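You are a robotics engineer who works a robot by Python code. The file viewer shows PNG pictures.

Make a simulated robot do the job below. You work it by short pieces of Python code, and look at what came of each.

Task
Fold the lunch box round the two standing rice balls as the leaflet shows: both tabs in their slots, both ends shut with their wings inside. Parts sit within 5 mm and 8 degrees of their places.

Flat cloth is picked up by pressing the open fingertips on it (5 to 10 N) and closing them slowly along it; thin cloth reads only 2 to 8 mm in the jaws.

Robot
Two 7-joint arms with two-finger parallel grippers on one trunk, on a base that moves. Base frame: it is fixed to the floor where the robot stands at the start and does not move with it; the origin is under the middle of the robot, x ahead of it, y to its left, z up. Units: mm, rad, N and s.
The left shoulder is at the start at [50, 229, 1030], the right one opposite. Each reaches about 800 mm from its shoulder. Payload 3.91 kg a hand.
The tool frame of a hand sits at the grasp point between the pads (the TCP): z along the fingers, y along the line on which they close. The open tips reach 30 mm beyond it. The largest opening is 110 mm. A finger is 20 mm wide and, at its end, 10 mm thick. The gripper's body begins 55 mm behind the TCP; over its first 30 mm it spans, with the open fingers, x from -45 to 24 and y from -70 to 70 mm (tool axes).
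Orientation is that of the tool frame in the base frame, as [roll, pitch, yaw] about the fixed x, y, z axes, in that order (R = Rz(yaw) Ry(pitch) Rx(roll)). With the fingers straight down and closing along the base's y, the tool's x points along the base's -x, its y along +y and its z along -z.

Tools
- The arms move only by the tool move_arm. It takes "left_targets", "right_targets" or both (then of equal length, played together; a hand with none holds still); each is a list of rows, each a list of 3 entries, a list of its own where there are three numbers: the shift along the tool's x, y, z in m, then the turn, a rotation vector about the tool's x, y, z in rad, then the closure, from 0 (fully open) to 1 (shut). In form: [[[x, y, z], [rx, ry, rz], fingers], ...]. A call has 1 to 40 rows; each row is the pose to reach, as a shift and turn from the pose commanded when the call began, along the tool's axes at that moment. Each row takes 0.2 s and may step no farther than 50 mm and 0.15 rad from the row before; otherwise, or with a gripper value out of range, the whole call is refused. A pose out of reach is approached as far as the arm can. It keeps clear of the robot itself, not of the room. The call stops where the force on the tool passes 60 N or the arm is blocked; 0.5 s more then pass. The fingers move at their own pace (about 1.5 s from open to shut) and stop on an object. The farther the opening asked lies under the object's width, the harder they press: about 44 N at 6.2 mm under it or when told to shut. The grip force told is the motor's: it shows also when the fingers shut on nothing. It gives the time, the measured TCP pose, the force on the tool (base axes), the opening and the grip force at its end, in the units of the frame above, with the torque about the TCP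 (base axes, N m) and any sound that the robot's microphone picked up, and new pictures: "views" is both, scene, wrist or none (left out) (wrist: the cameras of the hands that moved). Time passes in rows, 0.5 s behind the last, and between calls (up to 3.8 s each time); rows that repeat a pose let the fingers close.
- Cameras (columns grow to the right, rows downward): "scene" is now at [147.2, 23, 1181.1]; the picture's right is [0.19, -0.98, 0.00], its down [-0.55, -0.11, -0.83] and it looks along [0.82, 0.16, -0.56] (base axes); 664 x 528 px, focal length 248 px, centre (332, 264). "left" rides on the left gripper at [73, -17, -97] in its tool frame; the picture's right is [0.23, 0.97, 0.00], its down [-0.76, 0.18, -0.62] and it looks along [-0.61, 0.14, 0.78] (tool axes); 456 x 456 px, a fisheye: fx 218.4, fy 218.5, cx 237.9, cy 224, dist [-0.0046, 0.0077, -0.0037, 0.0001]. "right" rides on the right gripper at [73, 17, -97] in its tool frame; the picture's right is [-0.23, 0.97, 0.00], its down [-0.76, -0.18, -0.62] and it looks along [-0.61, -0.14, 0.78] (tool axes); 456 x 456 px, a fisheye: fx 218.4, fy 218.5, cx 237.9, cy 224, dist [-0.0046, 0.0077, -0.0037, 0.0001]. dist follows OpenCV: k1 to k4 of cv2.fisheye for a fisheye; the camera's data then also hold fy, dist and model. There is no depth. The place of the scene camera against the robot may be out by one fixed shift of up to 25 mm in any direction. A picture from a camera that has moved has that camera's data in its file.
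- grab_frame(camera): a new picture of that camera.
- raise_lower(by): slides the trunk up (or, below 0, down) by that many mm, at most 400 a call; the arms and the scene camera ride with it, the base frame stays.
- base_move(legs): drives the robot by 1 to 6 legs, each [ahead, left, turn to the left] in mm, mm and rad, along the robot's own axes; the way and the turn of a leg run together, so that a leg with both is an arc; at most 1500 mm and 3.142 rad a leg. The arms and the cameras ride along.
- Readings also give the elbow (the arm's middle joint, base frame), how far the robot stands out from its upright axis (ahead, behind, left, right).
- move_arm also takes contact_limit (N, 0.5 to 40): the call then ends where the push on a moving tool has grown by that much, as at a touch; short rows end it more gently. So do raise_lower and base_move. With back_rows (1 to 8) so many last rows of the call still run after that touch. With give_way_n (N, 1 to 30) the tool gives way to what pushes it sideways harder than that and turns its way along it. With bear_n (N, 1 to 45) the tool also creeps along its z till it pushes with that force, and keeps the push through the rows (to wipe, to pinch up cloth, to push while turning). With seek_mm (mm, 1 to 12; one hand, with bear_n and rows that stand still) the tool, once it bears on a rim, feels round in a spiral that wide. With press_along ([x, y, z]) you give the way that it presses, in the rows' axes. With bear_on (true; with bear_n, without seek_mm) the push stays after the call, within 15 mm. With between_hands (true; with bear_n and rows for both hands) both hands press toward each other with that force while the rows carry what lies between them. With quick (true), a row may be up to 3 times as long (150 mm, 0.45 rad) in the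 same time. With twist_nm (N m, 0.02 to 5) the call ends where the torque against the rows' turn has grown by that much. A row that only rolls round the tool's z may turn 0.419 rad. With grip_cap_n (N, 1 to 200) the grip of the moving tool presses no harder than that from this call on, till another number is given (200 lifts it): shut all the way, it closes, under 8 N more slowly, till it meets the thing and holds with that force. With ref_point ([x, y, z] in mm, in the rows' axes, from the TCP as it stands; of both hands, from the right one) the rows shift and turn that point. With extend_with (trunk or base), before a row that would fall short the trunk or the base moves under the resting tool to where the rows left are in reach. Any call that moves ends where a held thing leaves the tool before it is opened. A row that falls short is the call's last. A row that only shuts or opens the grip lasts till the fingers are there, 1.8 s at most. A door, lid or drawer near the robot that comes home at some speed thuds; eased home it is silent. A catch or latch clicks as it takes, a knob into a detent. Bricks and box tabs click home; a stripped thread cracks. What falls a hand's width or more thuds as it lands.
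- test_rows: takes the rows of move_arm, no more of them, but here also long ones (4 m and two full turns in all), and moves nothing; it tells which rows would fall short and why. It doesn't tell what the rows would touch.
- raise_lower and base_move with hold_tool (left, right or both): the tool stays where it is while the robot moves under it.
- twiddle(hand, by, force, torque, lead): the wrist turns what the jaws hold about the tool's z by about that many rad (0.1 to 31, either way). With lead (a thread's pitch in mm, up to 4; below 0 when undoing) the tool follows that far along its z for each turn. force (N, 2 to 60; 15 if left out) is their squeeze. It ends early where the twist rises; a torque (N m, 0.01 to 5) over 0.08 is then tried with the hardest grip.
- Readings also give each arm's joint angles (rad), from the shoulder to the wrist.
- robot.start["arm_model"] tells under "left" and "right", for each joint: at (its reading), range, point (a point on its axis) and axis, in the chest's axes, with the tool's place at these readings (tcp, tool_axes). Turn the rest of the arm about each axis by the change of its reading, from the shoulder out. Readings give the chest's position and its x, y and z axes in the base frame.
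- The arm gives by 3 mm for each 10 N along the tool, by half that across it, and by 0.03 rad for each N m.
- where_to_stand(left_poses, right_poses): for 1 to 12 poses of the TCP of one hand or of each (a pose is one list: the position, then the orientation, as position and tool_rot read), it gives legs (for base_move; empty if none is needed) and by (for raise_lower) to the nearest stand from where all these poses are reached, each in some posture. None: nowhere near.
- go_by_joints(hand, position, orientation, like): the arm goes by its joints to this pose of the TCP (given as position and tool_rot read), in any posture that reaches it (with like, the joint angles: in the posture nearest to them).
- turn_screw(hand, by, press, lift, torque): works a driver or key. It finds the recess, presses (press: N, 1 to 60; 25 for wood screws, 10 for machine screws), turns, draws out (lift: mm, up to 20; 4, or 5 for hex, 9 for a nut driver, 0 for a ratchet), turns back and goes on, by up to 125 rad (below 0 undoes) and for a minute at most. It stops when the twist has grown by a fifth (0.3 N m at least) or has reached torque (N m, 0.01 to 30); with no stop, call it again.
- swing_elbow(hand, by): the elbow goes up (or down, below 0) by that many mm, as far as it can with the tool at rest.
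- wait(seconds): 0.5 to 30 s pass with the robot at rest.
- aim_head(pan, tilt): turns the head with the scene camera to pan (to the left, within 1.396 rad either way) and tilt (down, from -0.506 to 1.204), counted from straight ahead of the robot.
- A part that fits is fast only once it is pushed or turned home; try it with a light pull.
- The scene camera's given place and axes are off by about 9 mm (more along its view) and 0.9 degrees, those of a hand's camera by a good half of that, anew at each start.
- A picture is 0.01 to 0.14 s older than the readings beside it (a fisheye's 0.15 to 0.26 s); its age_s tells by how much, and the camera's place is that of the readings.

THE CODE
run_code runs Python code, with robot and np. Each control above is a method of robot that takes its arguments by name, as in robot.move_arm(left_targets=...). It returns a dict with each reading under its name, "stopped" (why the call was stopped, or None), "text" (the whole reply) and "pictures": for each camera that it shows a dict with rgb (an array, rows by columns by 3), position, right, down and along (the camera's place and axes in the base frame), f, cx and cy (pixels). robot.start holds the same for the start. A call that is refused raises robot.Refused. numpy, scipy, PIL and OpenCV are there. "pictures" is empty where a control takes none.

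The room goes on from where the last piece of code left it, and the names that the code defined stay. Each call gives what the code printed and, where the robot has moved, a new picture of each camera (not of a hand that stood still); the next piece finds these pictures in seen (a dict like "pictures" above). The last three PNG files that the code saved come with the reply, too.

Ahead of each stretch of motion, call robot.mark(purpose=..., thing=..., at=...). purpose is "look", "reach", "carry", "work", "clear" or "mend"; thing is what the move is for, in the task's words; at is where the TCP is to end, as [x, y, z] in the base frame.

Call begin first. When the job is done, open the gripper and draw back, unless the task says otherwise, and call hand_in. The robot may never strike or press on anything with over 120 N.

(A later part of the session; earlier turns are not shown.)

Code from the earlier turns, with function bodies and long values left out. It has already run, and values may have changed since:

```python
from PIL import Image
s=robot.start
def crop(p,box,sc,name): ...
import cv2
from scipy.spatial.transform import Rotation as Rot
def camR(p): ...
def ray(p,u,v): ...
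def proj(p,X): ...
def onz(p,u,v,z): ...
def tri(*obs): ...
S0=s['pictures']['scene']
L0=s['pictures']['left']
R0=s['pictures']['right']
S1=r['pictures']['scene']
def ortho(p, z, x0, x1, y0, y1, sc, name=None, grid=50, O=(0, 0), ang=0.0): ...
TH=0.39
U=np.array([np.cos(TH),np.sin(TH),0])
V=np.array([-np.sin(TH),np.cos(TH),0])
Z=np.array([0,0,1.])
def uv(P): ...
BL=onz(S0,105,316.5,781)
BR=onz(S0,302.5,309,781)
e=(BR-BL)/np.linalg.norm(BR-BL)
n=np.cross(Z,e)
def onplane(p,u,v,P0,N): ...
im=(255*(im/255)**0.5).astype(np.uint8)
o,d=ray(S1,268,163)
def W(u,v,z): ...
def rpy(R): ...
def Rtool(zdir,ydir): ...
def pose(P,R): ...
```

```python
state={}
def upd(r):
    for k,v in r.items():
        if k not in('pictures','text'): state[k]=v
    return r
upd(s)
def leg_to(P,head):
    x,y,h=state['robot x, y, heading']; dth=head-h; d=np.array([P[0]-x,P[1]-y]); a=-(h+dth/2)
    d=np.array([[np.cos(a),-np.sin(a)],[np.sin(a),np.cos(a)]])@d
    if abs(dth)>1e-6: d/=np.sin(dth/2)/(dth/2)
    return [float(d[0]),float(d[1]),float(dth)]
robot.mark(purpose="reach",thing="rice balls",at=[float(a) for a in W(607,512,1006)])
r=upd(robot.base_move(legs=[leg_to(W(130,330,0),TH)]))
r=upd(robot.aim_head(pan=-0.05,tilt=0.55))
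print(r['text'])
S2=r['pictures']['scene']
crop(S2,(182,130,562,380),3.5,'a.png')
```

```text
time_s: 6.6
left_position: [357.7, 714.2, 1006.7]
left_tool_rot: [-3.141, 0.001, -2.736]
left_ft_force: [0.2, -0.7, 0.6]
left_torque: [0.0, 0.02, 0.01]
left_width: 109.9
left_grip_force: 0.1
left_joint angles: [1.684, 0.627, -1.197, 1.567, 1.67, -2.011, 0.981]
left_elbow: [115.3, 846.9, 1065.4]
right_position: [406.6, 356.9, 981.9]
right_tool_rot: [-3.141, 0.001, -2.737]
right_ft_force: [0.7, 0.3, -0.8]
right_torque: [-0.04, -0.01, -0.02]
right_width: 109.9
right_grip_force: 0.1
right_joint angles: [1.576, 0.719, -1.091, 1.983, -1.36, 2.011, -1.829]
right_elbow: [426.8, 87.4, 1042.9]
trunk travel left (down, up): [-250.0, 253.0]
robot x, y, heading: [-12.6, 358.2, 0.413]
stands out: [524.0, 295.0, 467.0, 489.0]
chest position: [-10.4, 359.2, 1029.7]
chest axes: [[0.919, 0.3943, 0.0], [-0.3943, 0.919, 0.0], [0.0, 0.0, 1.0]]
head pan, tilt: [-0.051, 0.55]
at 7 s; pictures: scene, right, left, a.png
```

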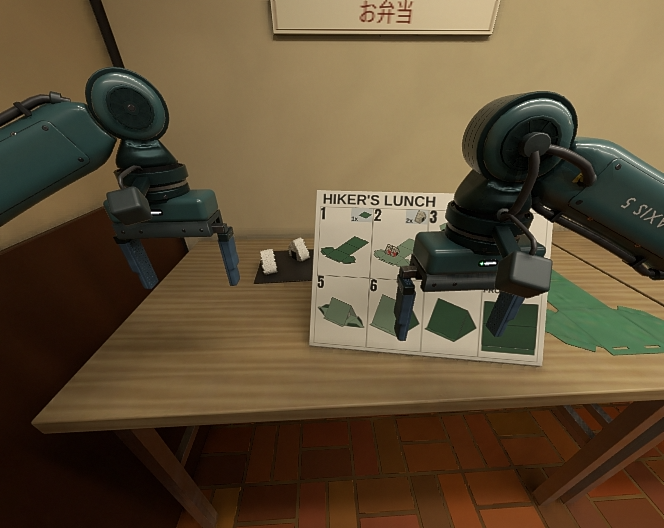

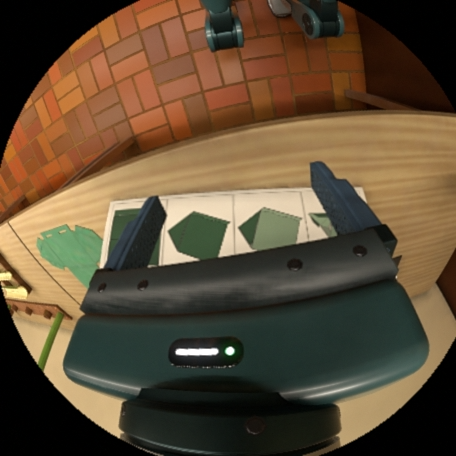

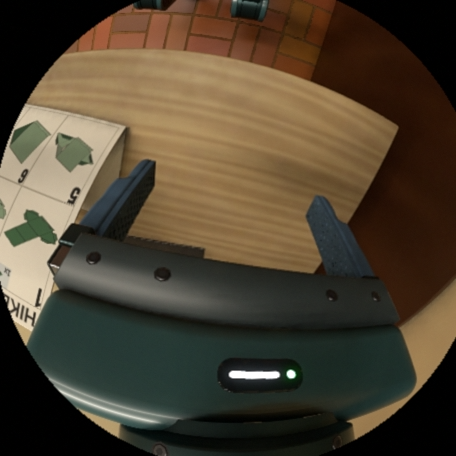

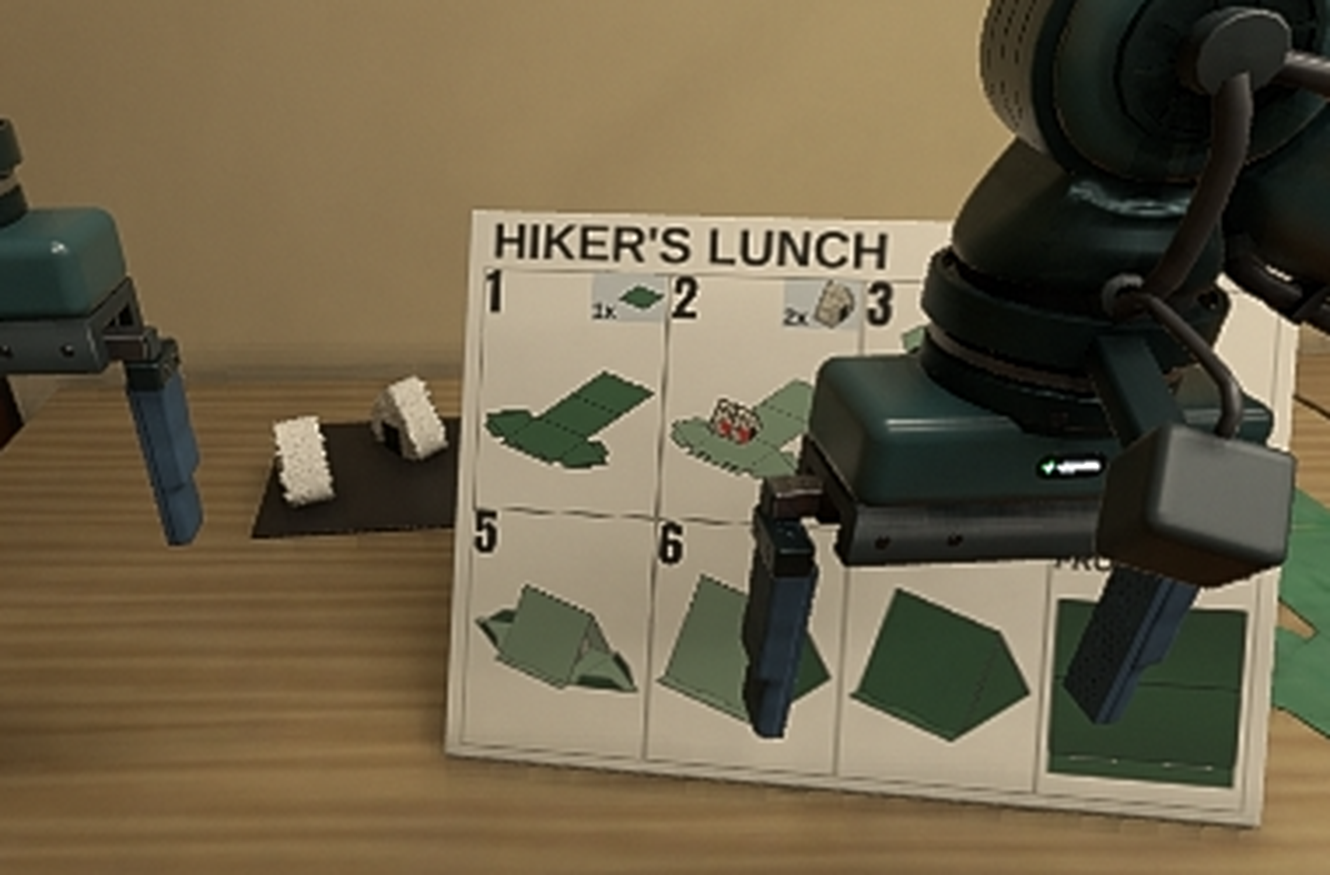

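```python
print('BL',uv(onz(S2,309.5,345.3,780)),'BR',uv(onz(S2,542,365.5,780)))
print('tri BL',tri((S0,105,316.5),(S2,309.5,345.3)),'BR',tri((S0,302.5,309),(S2,542,365.5)))
BL=onz(S2,309.5,345.3,781);BR=onz(S2,542,365.5,781)
e=(BR-BL)/np.linalg.norm(BR-BL); n=np.cross(Z,e); t=np.radians(30); up=n*np.sin(t)+Z*np.cos(t); N=np.cross(e,up)
print(e*100,N*100)
TL=onplane(S2,317,190,BL,N); print('TL',uv(TL),(TL-BL)@e,(TL-BL)@up)
P2=onplane(S2,392,251,BL,N); print('P2',uv(P2),(P2-BL)@e,(P2-BL)@up)
for q in [(269,273),(302,260),(254,283),(261,251)]: print(uv(onz(S2,*q,783)))
crop(S2,(245,225,325,295),12,'a.png')

def curpose(h): return np.array(state[h+'_position'],float), Rot.from_euler('xyz',state[h+'_tool_rot']).as_matrix()
CAM={'left':np.array([73,-17,-97.]),'right':np.array([73,17,-97.])}
cmd={h:curpose(h) for h in('left','right')}
clos={'left':0.,'right':0.}
def rows_from(h,poses):
    P0,R0_=cmd[h]; out=[]
    for P,R,c in poses:
        out.append([[float(a) for a in R0_.T@(np.array(P)-P0)/1000],[float(a) for a in Rot.from_matrix(R0_.T@R).as_rotvec()],float(np.clip(c,0,1))])
    return out
t=np.radians(42)
zd=n*np.sin(t)-Z*np.cos(t)
Rl=Rtool(zd,-e)
rayd=Rl@np.array([-0.33,-0.07,0.94])
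Pl=P2+e*25-rayd*190-Rl@CAM['right']
print(uv(Pl),[(Pl+Rl@np.array([a,b,30])-BL)@N for a in(-10,10) for b in(-60,60)],[(Pl+Rl@np.array([a,b,-55])-BL)@N for a in(-45,24) for b in(-70,70)])
print(robot.test_rows(right_targets=rows_from('right',[(Pl,Rl,0)]))['text'])
```

```text
BL [624.5 365.5 780. ] BR [561.6 -73.1 780. ]
tri BL (array([424.3, 568.3, 797. ]), [1.2, 1.2]) BR (array([521.8, 161.3, 802.4]), [1.7, 1.7])
[ 24.5 -97.    0. ] [-84.  -21.2  50. ]
TL [ 779.3  344.1 1053.2] -0.9628661597187559 314.25596874476713
P2 [700.9 199.3 954.2] 153.50668552808577 200.0066027204686
[891.6 495.3 783. ]
[963.6 403.5 783. ]
[842.8 527.8 783. ]
[1029.   547.1  783. ]
[ 650.3  177.6 1021.7] [np.float64(42.80147125501827), np.float64(42.8014712550183), np.float64(48.98181114251729), np.float64(48.981811142517216)] [np.float64(112.8256803369832), np.float64(112.82568033698317), np.float64(134.14785294885453), np.float64(134.14785294885456)]
every row is in reach
at 7 s; pictures: scene, a.png
```

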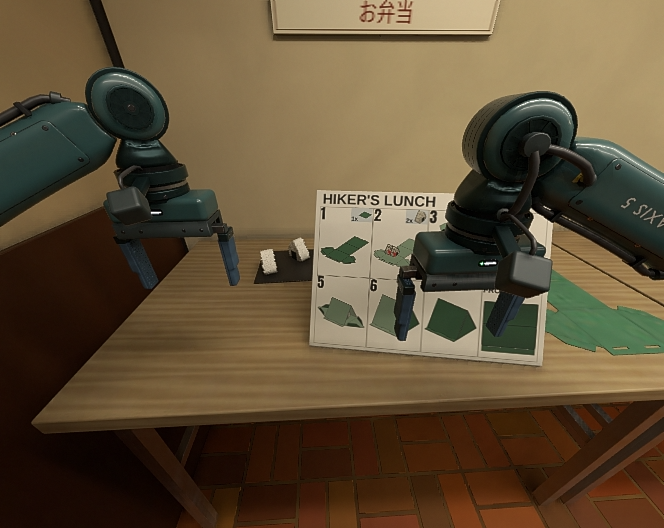

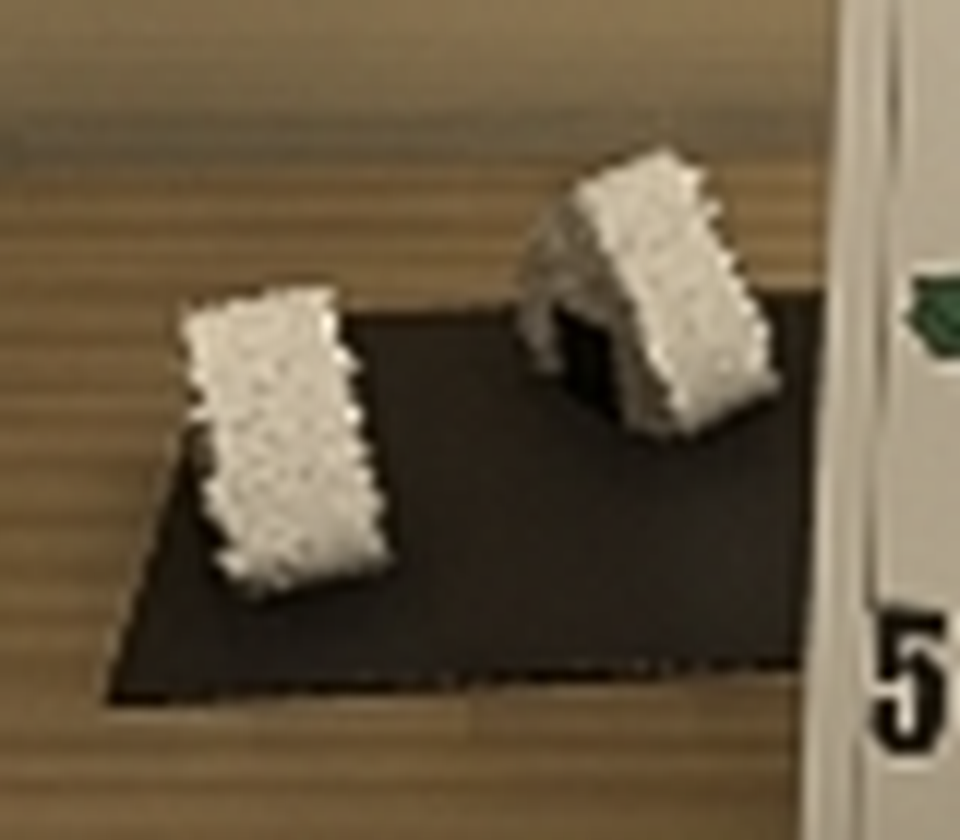

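```python
L2=robot.grab_frame(camera='left')['pictures']['left'];R2=robot.grab_frame(camera='right')['pictures']['right']
crop(L2,(80,100,180,200),9,'a.png');crop(R2,(90,170,390,230),4.5,'b.png');crop(L0,(200,150,456,210),5,'c.png')
```

```text
at 7 s; pictures: a.png, b.png, c.png
```

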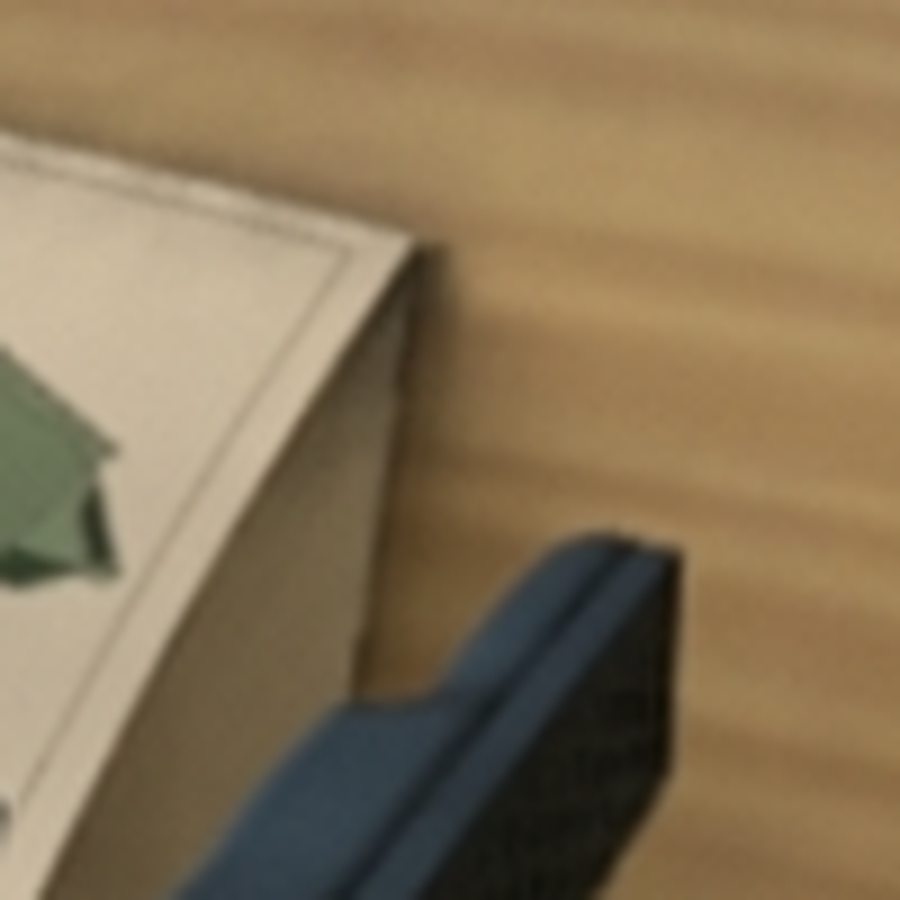

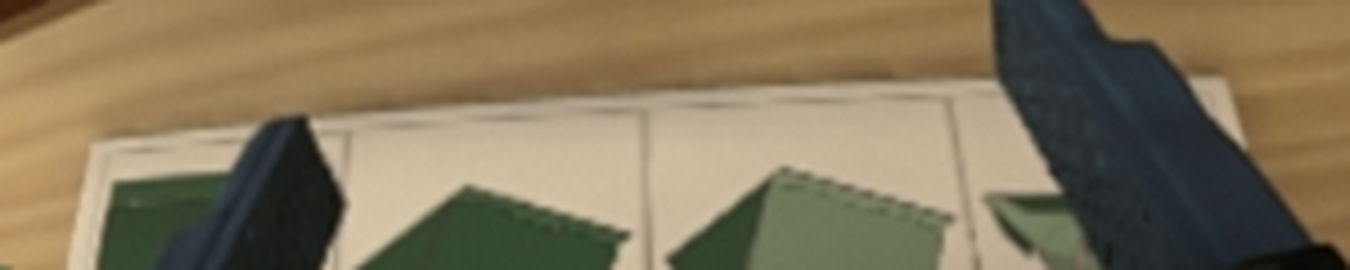

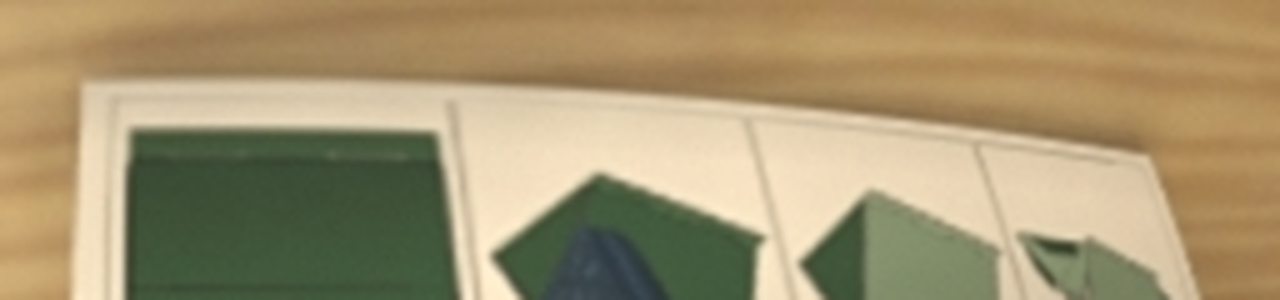

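```python
def px(box,sc,x,y): return (box[0]+x/sc-0.5,box[1]+y/sc-0.5)
a=tri((L2,*px((80,100),9,417,238)),(R2,*px((90,170),4.5,1226,77)),(L0,*px((200,150),5,1149,155)));print(uv(a[0]),a[1])
a2=tri((L2,*px((80,100),9,417,238)),(L0,*px((200,150),5,1149,155)));print(uv(a2[0]),a2[1])
b=tri((R2,*px((90,170),4.5,92,143)),(L0,*px((200,150),5,82,82)));print(uv(b[0]),b[1],np.linalg.norm(a[0]-b[0]))
c=tri((L2,398,127.5),(S2,32,423));print(uv(c[0]),c[1])
```

```text
[622.8 358.8 801.2] [1.4, 0.7, 0.8]
[622.5 359.1 801.3] [1.1, 1.1]
[561.9 -55.7 796.9] [1.6, 1.6] 419.0044239377709
[501.4 804.8 760.2] [0.9, 0.9]
at 7 s; pictures: none, as the robot has not moved
```

```python
from scipy.spatial.transform import Slerp
from scipy.interpolate import PchipInterpolator
def sync(h=None):
    for k in ([h] if h else ['left','right']): cmd[k]=curpose(k)
def pathposes(h,wps,n=None,vmax=40,wmax=0.12,ease=True):
    # wps: list of (P,R,c); smooth path from the commanded pose
    P0,R0_=cmd[h]; pts=[(P0,R0_,clos[h])]+[(np.array(w[0],float),w[1] if w[1] is not None else None,w[2] if len(w)>2 else None) for w in wps]
    for i in range(1,len(pts)):
        P,R,c=pts[i]; pts[i]=(P,pts[i-1][1] if R is None else R,pts[i-1][2] if c is None else c)
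    d=[0]
    for a,b in zip(pts[:-1],pts[1:]):
        d.append(d[-1]+max(np.linalg.norm(b[0]-a[0])/vmax,Rot.from_matrix(a[1].T@b[1]).magnitude()/wmax,0.3))
    d=np.array(d); fP=PchipInterpolator(d,np.array([p[0] for p in pts])); fR=Slerp(d,Rot.from_matrix(np.array([p[1] for p in pts])))
    def make(n):
        t=np.arange(1,n+1)/n
        if ease: t=0.5*t+0.5*(3*t**2-2*t**3)
        t=np.clip(t*d[-1],0,d[-1])
        return [(fP(x),fR(x).as_matrix(),float(np.interp(x,d,[p[2] for p in pts]))) for x in t]
    if n: return make(n)
    n=max(1,int(np.ceil(d[-1]*(1.15 if ease else 1))))
    while True:
        ps=make(n); q=[pts[0]]+ps
        if all(np.linalg.norm(b[0]-a[0])<49 and Rot.from_matrix(a[1].T@b[1]).magnitude()<0.148 for a,b in zip(q[:-1],q[1:])): return ps
        n+=1
def show(r,hands):
    for h in hands:
        F=np.array(r[h+'_ft_force']); P,R=curpose(h)
        print(h,'uvz',uv(P),'cmd',uv(cmd[h][0]),'rot err',np.round(np.degrees(Rot.from_matrix(R@cmd[h][1].T).magnitude()),1),'F',uv(F),'w',r[h+'_width'],'grip',r[h+'_grip_force'],'q',r[h+'_joint angles'],'elbow',uv(r[h+'_elbow']))
    extra=[l for l in r['text'].split('\n') if not l.startswith(('left_','right_','time_s','trunk','robot x','stands','chest','head pan'))]
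    print('stopped:',r['stopped'],extra,'chest z',r['chest position'][2])
def run(left=None,right=None,quiet=False,**kw):
    a={}
    if left is not None: a['left_targets']=rows_from('left',left)
    if right is not None: a['right_targets']=rows_from('right',right)
    r=upd(robot.move_arm(**a,**kw))
    hs=[h for h,p in(('left',left),('right',right)) if p is not None]
    for h in hs:
        p=(left if h=='left' else right)[-1]; clos[h]=p[2]
        if r['stopped'] or 'short' in r['text'] or 'bear_n' in kw or 'give_way_n' in kw: sync(h)
        else: cmd[h]=(np.array(p[0],float),p[1])
    if not quiet: show(r,hs)
    return r
def plan(left=None,right=None,n=None,**k):
    ns=[len(pathposes(h,w,**k)) for h,w in(('left',left),('right',right)) if w is not None]; n=n or max(ns)
    return (pathposes('left',left,n=n,**k) if left is not None else None, pathposes('right',right,n=n,**k) if right is not None else None)
def test(left=None,right=None):
    a={}
    if left is not None: a['left_targets']=rows_from('left',left)
    if right is not None: a['right_targets']=rows_from('right',right)
    t=robot.test_rows(**a)['text']; return t
def go(left=None,right=None,n=None,vmax=40,wmax=0.12,ease=True,hold=0,check=True,**kw):
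    l,r_=plan(left,right,n,vmax=vmax,wmax=wmax,ease=ease)
    if hold:
        if l: l=l+[l[-1]]*hold
        if r_: r_=r_+[r_[-1]]*hold
    if check:
        t=test(l,r_)
        if 'every row is in reach' not in t: print('NOT MOVED:',t); return None
    return run(l,r_,**kw)
def mark(p,t,P): robot.mark(purpose=p,thing=t,at=[float(a) for a in P])
def avgframe(cam,n=6):
    ps=[robot.grab_frame(camera=cam)['pictures'][cam] for _ in range(n)]
    p=dict(ps[-1]); p['rgb']=np.mean([q['rgb'] for q in ps],0).round().astype(np.uint8); return p
sync()
BL=W(622.6,359,799);BR=W(561.9,-55.7,799)
e=(BR-BL)/np.linalg.norm(BR-BL); n=np.cross(Z,e); t=np.radians(30); up=n*np.sin(t)+Z*np.cos(t); N=np.cross(e,up)
P2=BL+e*145.5+up*190
t=np.radians(42); Rl=Rtool(n*np.sin(t)-Z*np.cos(t),-e); rayd=Rl@np.array([-0.33,-0.07,0.94])
Pl=P2+e*25-rayd*185-Rl@CAM['right']
mark('look','leaflet',Pl)
r=go(right=[(Pl,Rl,0)],contact_limit=None) if False else go(right=[(Pl,Rl,0)])
R3=avgframe('right')
def rectify(p,P0,ex,ey,w,h,sc,name):
    xs=np.arange(0,w,1/sc);ys=np.arange(h,0,-1/sc);Y,X=np.meshgrid(ys,xs,indexing='ij')
    P=P0+X.reshape(-1,1)*ex+Y.reshape(-1,1)*ey; q=proj(p,P).astype(np.float32)
    im=cv2.remap(p['rgb'],q[:,0].reshape(X.shape),q[:,1].reshape(X.shape),cv2.INTER_LANCZOS4)
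    if name: Image.fromarray(im).save(name)
    return im
rectify(R3,BL-e*5,e,up,430,300,3.2,'a.png')
rectify(R3,BL+e*100+up*140,e,up,115,130,9,'b.png');
```

```text
right uvz [ 650.   180.6 1029.3] cmd [ 649.2  178.7 1028.7] rot err 0.2 F [ 0.7 -0.2 -0.9] w 109.9 grip 0.1 q [1.806, 0.7, -1.381, 1.92, -2.004, 1.669, -1.84] elbow [ 425.7  -73.3 1089.4]
stopped: None ["right joints allow a turn about the tool's z of: [5.061, -1.222]"] chest z 1027.9
at 9 s; pictures: scene, right, a.png, b.png
```

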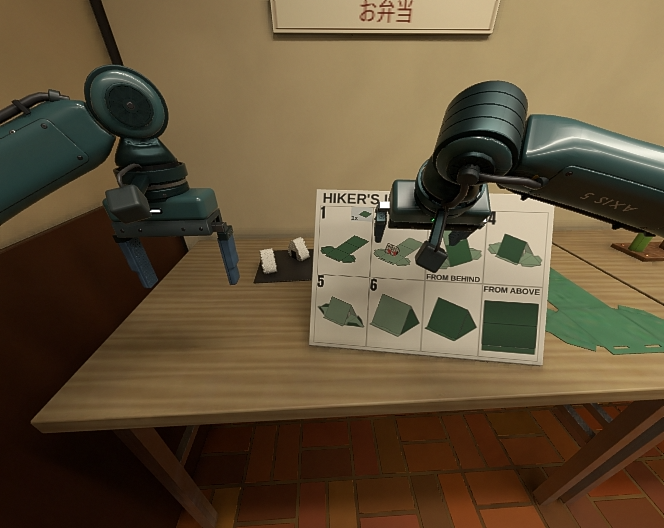

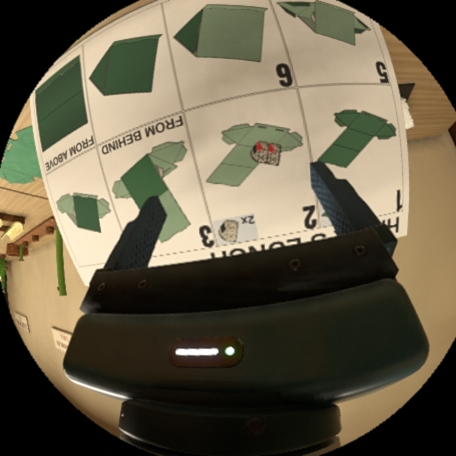

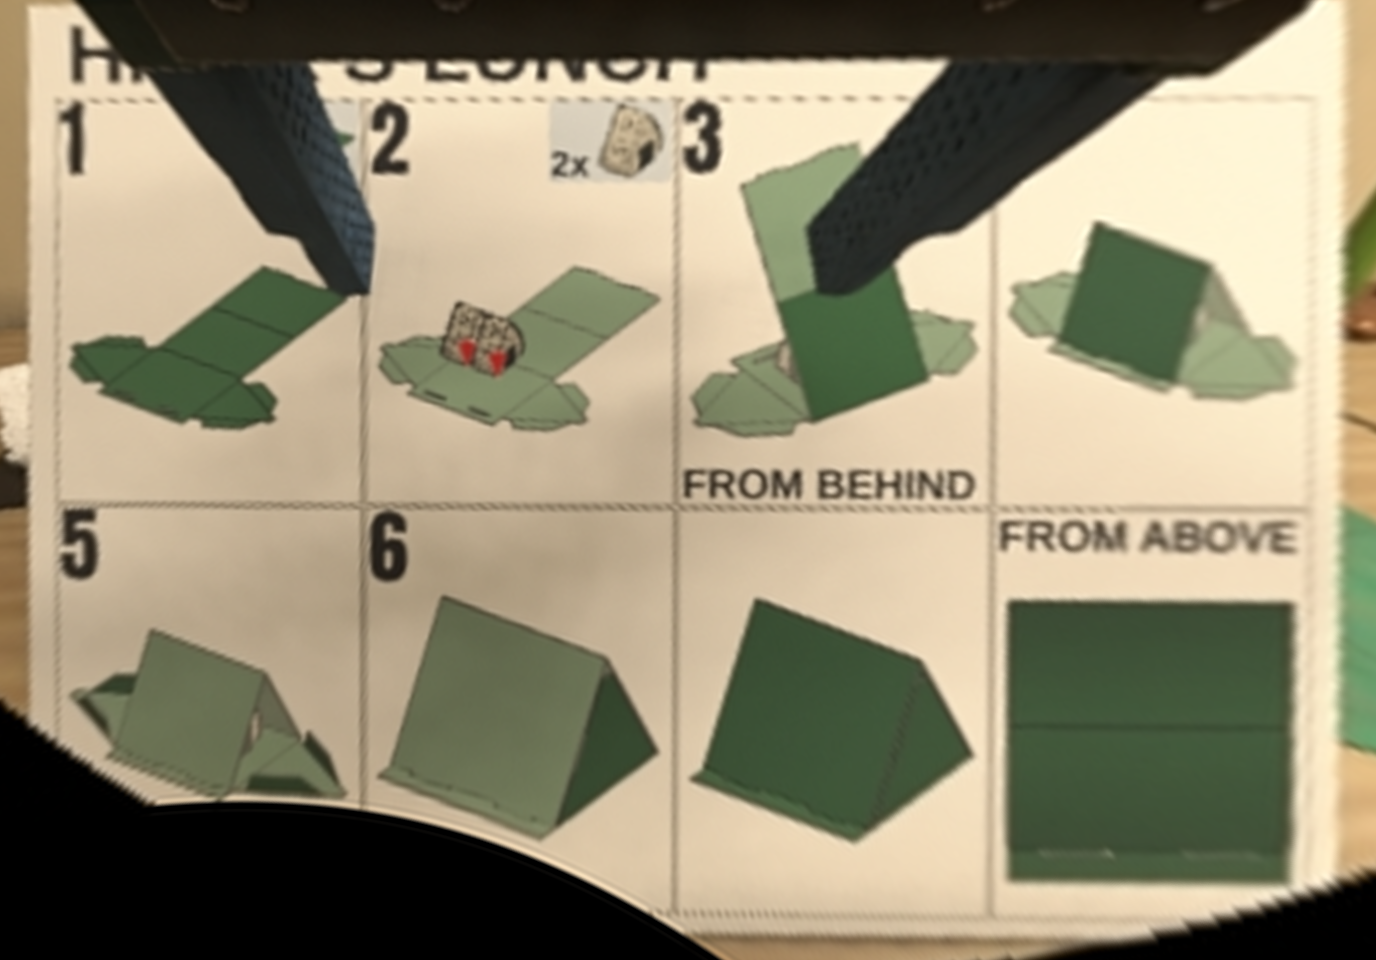

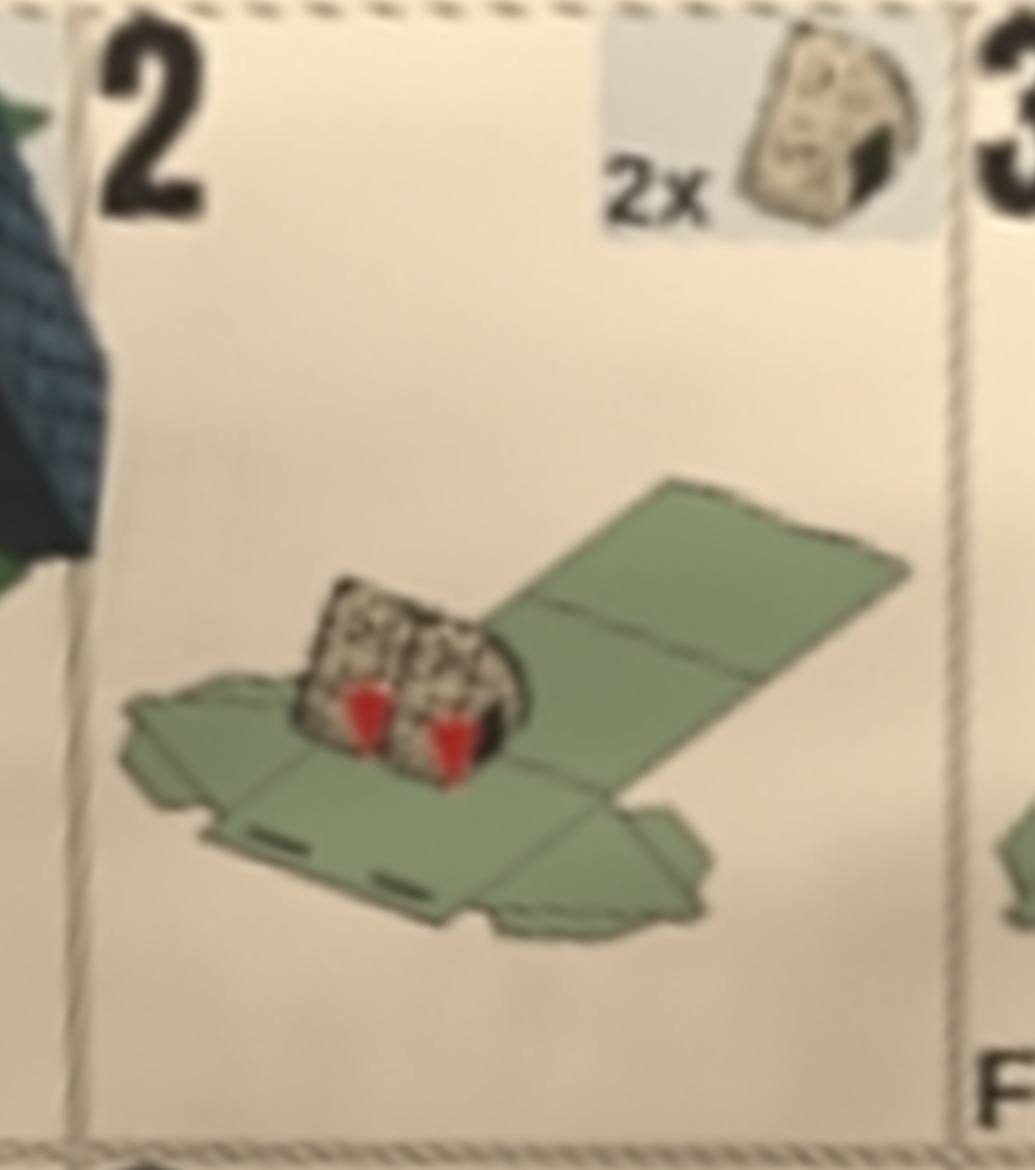

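```python
R3=avgframe('right',16)
im=rectify(R3,BL+e*108+up*158,e,up,98,62,14,'a.png')
im=rectify(R3,BL+e*125+up*172,e,up,40,35,28,'b.png')
im=rectify(R3,BL+e*205+up*150,e,up,205,110,6.5,'c.png')
```

```text
at 9 s; pictures: a.png, b.png, c.png
```

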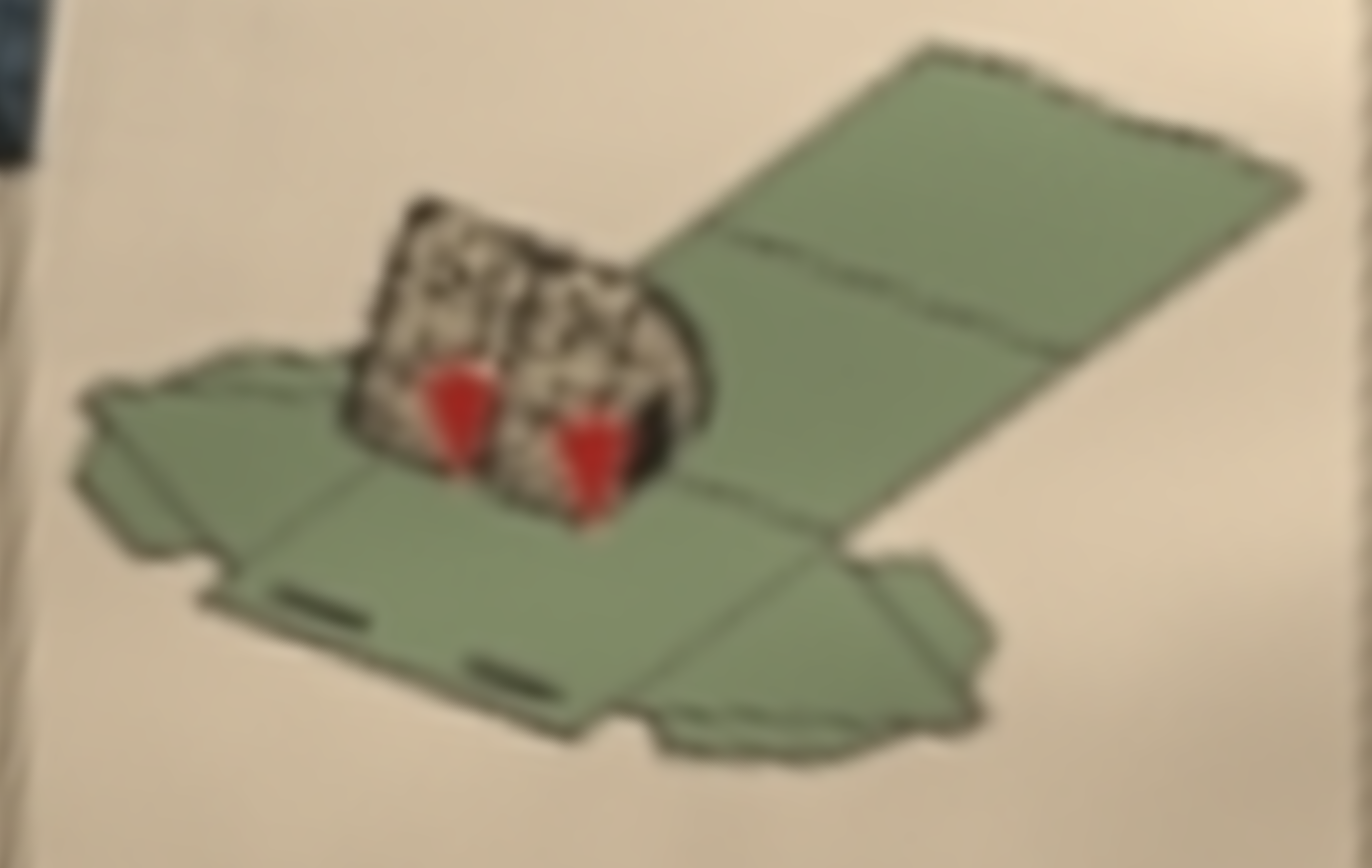

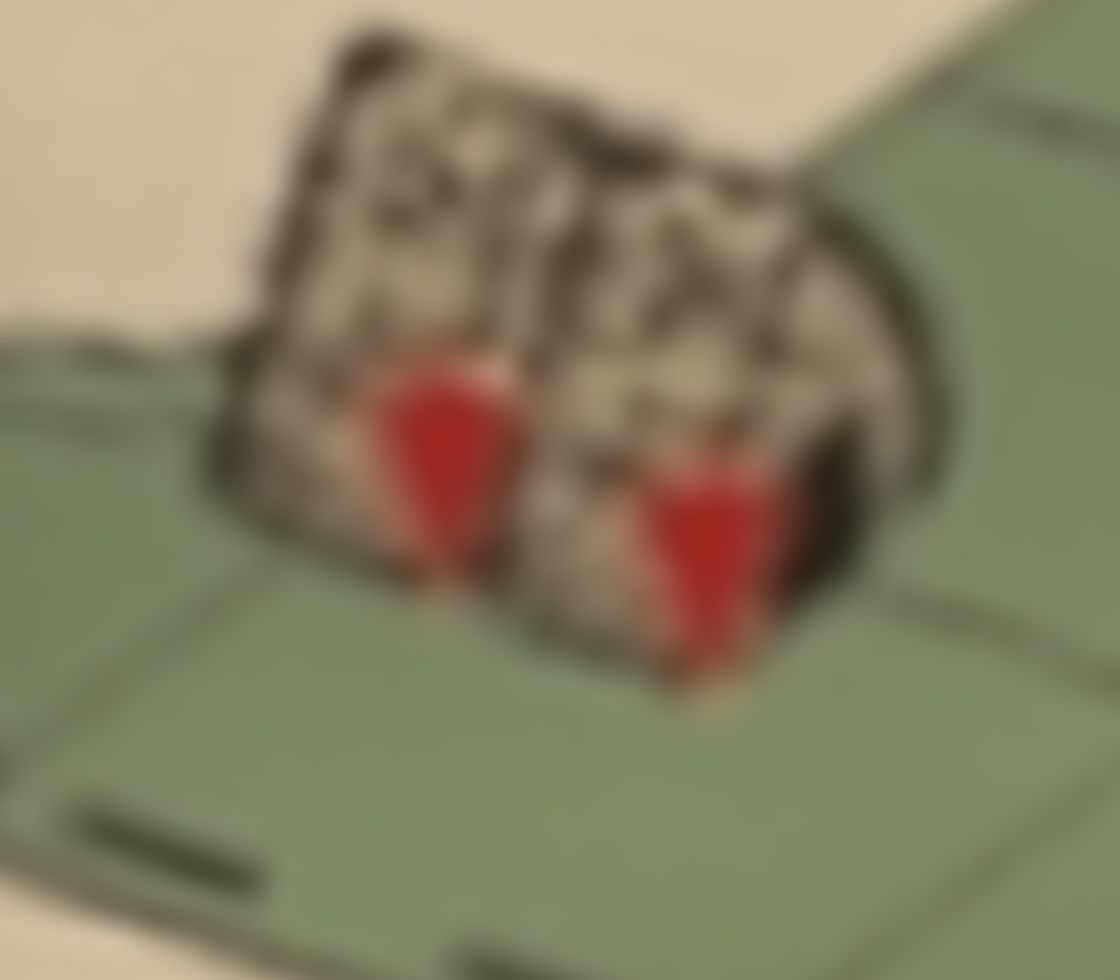

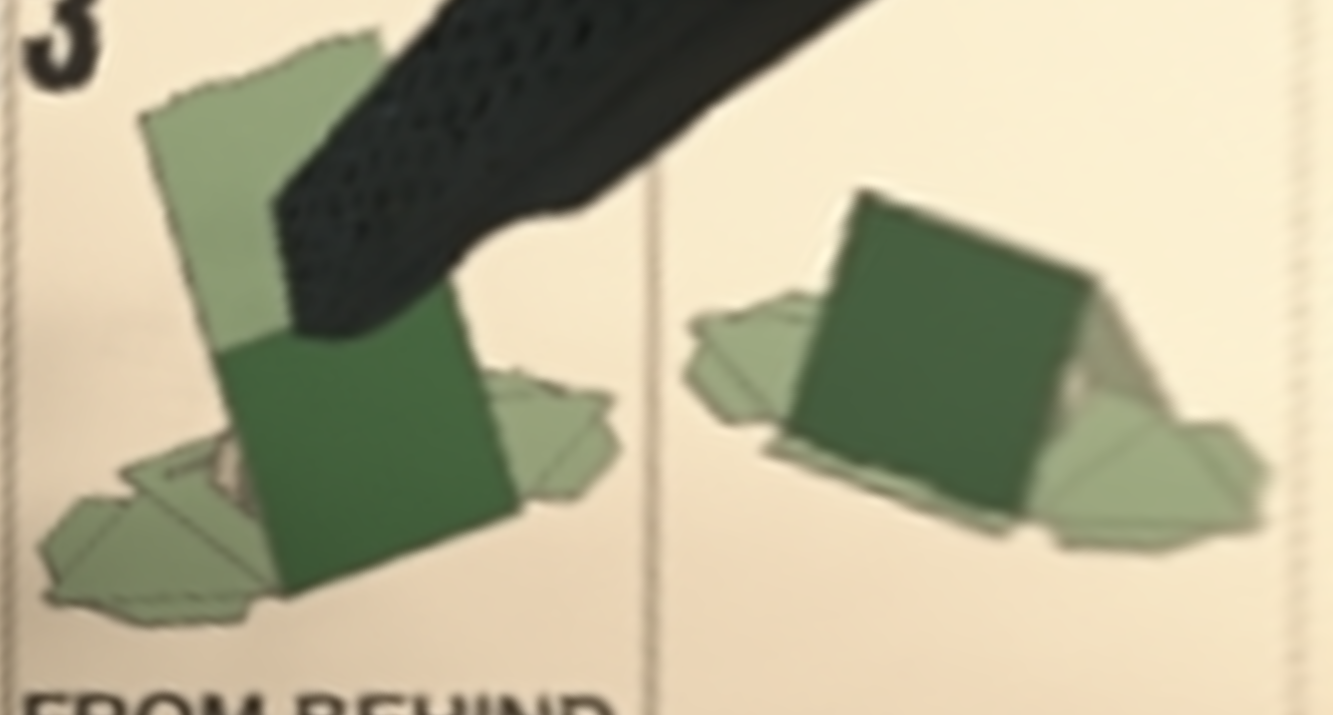

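```python
def Rh(yaw,pitch,roll=0.):
    # yaw relative to table u; pitch = lean of fingers forward from straight down
    f=U*np.cos(yaw)+V*np.sin(yaw); l=np.cross(Z,f)
    R=Rtool(f*np.sin(pitch)-Z*np.cos(pitch),l)
    return Rot.from_rotvec(f*roll).as_matrix()@R
print(uv(np.r_[state['robot x, y, heading'][:2],0]))
Pp=W(126+330,336-370,1000); Rp=Rh(0,np.radians(35))
l,r_=plan(right=[(Pp,Rp,0)]); print(len(r_),test(l,r_))
for q in [(269,273),(302,260)]: print(uv(onz(S2,*q,800)))
```

```text
[124.5 336.1   0. ]
9 every row is in reach
[865.8 488.4 800. ]
[934.6 400.5 800. ]
at 9 s; pictures: scene
```

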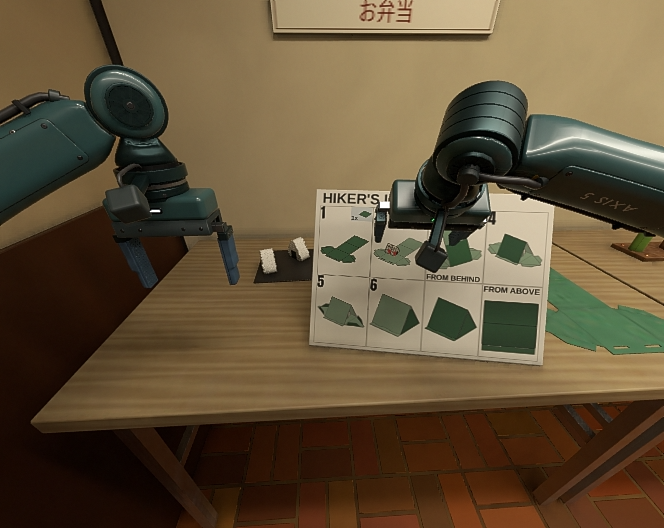

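```python
Pp=W(125+305,336-370,1000); Rp=Rh(0,np.radians(35))
PL=W(815-155,490,935); RL=Rh(np.radians(18),np.radians(25))
mark('reach','rice ball',PL+U*155)
r=go(left=[(PL,RL,0.3)],right=[(Pp,Rp,0)])
if r:
    La=avgframe('left',3)
    r=upd(robot.base_move(legs=[leg_to(W(280,336,0),TH)])); sync(); show(r,['left','right'])
    print(uv(np.r_[state['robot x, y, heading'][:2],0]),state['robot x, y, heading'])
    S3=r['pictures']['scene'];L3=avgframe('left')
    crop(L3,(130,100,350,260),5,'a.png');crop(La,(130,100,350,260),5,'b.png')
```

```text
left uvz [659.4 490.8 934.1] cmd [660. 490. 935.] rot err 0.2 F [-0.4  0.2  0.1] w 76.7 grip 0.1 q [1.7, 0.593, -1.497, 1.723, 1.269, -1.628, 1.396] elbow [ 435.5  729.6 1067.8]
right uvz [ 430.   -31.3 1000.4] cmd [ 430.  -34. 1000.] rot err 0.3 F [-0.5  0.2 -0.6] w 109.9 grip 0.1 q [1.873, 1.878, -1.203, 2.489, -1.464, 1.545, -2.499] elbow [ 112.7 -193.9 1017.9]
stopped: None ["left joints allow a turn about the tool's z of: [4.363, -1.745]", "right joints allow a turn about the tool's z of: [5.411, -0.349]"] chest z 1030.3
left uvz [816.6 480.  935.1] cmd [816.6 480.  935.1] rot err 0.0 F [0.5 0.4 0.6] w 76.7 grip 0.2 q [1.702, 0.595, -1.497, 1.724, 1.267, -1.63, 1.398] elbow [ 598.2  719.5 1065.5]
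right uvz [ 576.2  -37.6 1001. ] cmd [ 576.2  -37.6 1001. ] rot err 0.0 F [ 0.5 -0.1 -0.7] w 109.9 grip 0.0 q [1.871, 1.874, -1.201, 2.487, -1.464, 1.546, -2.496] elbow [ 255.3 -195.4 1017.7]
stopped: None [] chest z 1030.1
[280.8 334.1   0. ] [132.7, 415.8, 0.384]
at 13 s; pictures: scene, right, left, a.png, b.png
```

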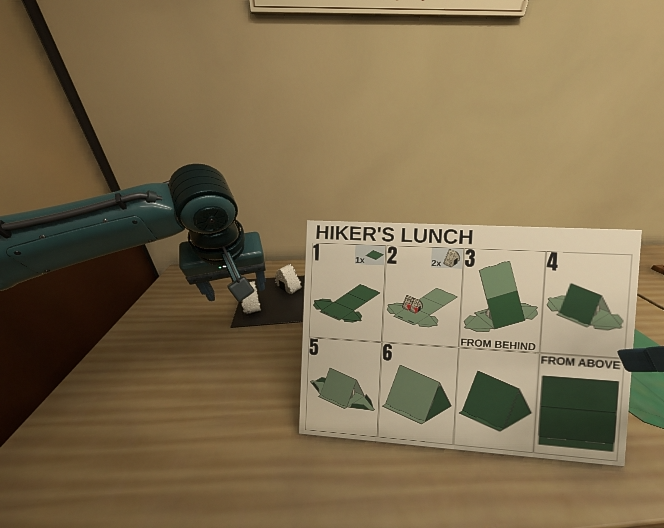

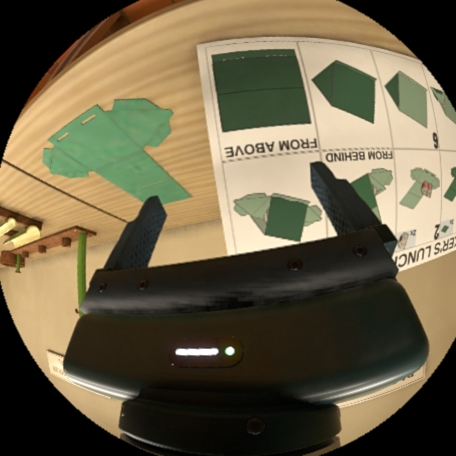

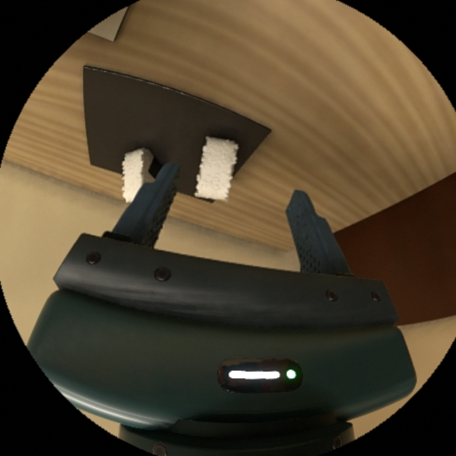

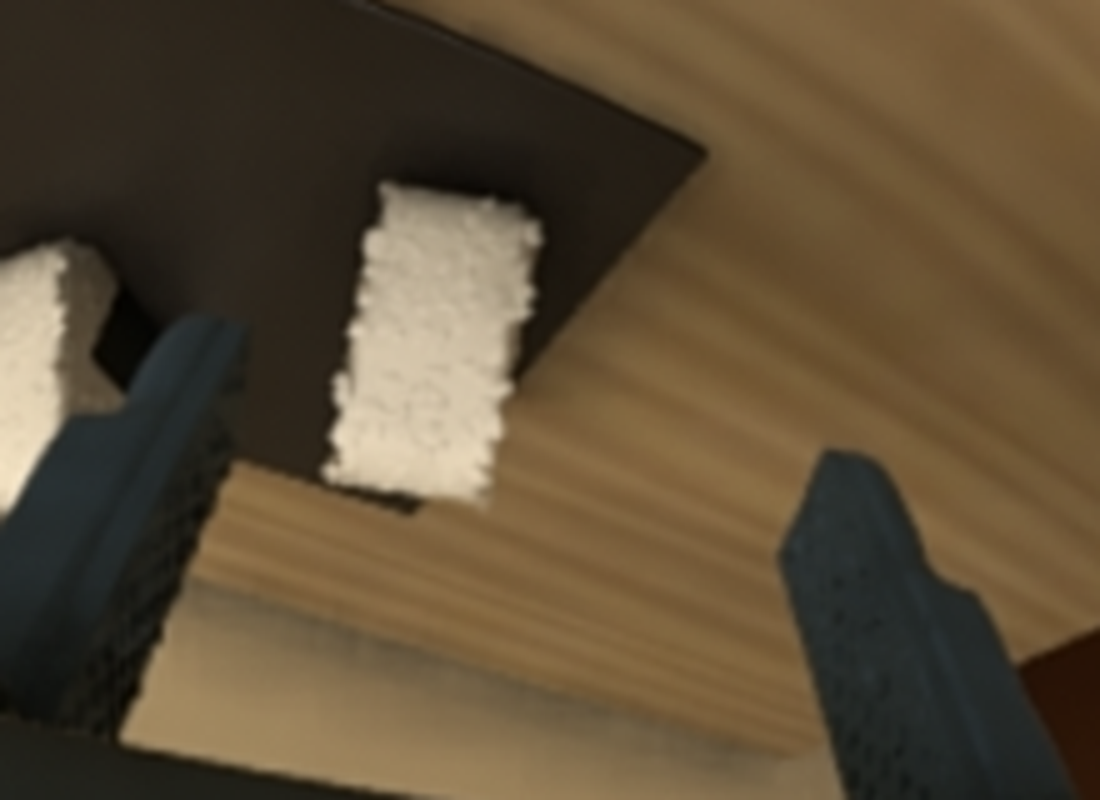

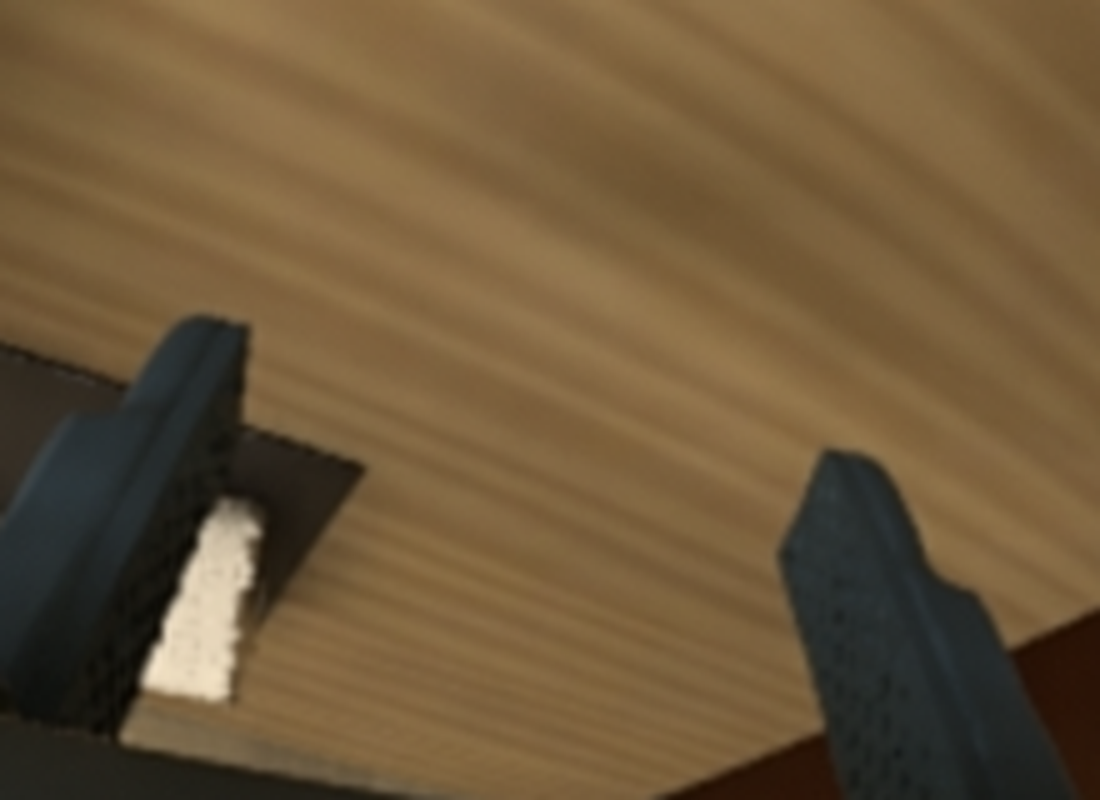

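```python
B=(130,100)
c=tri((L3,*px(B,5,707,152)),(La,*px(B,5,367,467)));print('board corner',uv(c[0]),c[1])
c=tri((L3,*px(B,5,707,152)),(La,*px(B,5,367,467)),(L2,204.5,249));print('board corner',uv(c[0]),c[1])
c=tri((L3,*px(B,5,485,503)),(La,*px(B,5,232,702)));print('ball top left',uv(c[0]),c[1])
c=tri((L3,*px(B,5,540,225)),(La,*px(B,5,261,515)));print('ball low left',uv(c[0]),c[1])
def overlay(p,lines,box,sc,name,pts=()):
    im=cv2.resize(p['rgb'][box[1]:box[3],box[0]:box[2]],None,fx=sc,fy=sc,interpolation=cv2.INTER_LANCZOS4)
    for i,L in enumerate(lines):
        L=np.array(L,float); Q=np.concatenate([np.linspace(a,b,8) for a,b in zip(L[:-1],L[1:])])
        q=(proj(p,Q)+0.5-np.array(box[:2]))*sc
        cv2.polylines(im,[np.round(q*16).astype(np.int32)],False,(255,40,40),1,cv2.LINE_AA,4)
    for P in pts:
        q=(proj(p,P)[0]+0.5-np.array(box[:2]))*sc; cv2.circle(im,(int(q[0]),int(q[1])),3,(0,255,255),-1)
    if name: Image.fromarray(im).save(name)
    return im
def fingerlines(P,R,w):
    out=[]
    for sg in(-1,1):
        y=sg*w/2
        out.append([P+R@np.array(a) for a in [(10,y,-45),(10,y,30),(-10,y,30),(-10,y,-45)]])
        out.append([P+R@np.array(a) for a in [(10,y,30),(10,y+sg*10,30),(10,y+sg*10,0)]])
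    return out
P,R=curpose('left'); overlay(L3,fingerlines(P,R,76.7),(100,140,360,290),5,'a.png')
R4=avgframe('right');P,R=curpose('right'); overlay(R4,fingerlines(P,R,109.9),(90,140,400,290),4.4,'b.png')
ortho(L3,800,800,1100,250,600,3,'c.png',50,ang=TH);
```

```text
board corner [838.9 516.4 800.3] [1.3, 1.3]
board corner [838.7 516.3 800.5] [1.4, 1.3, 0.0]
ball top left [900.3 503.1 864.9] [1.1, 1.1]
ball low left [868.8 492.9 812. ] [1.6, 1.6]
at 13 s; pictures: a.png, b.png, c.png
```

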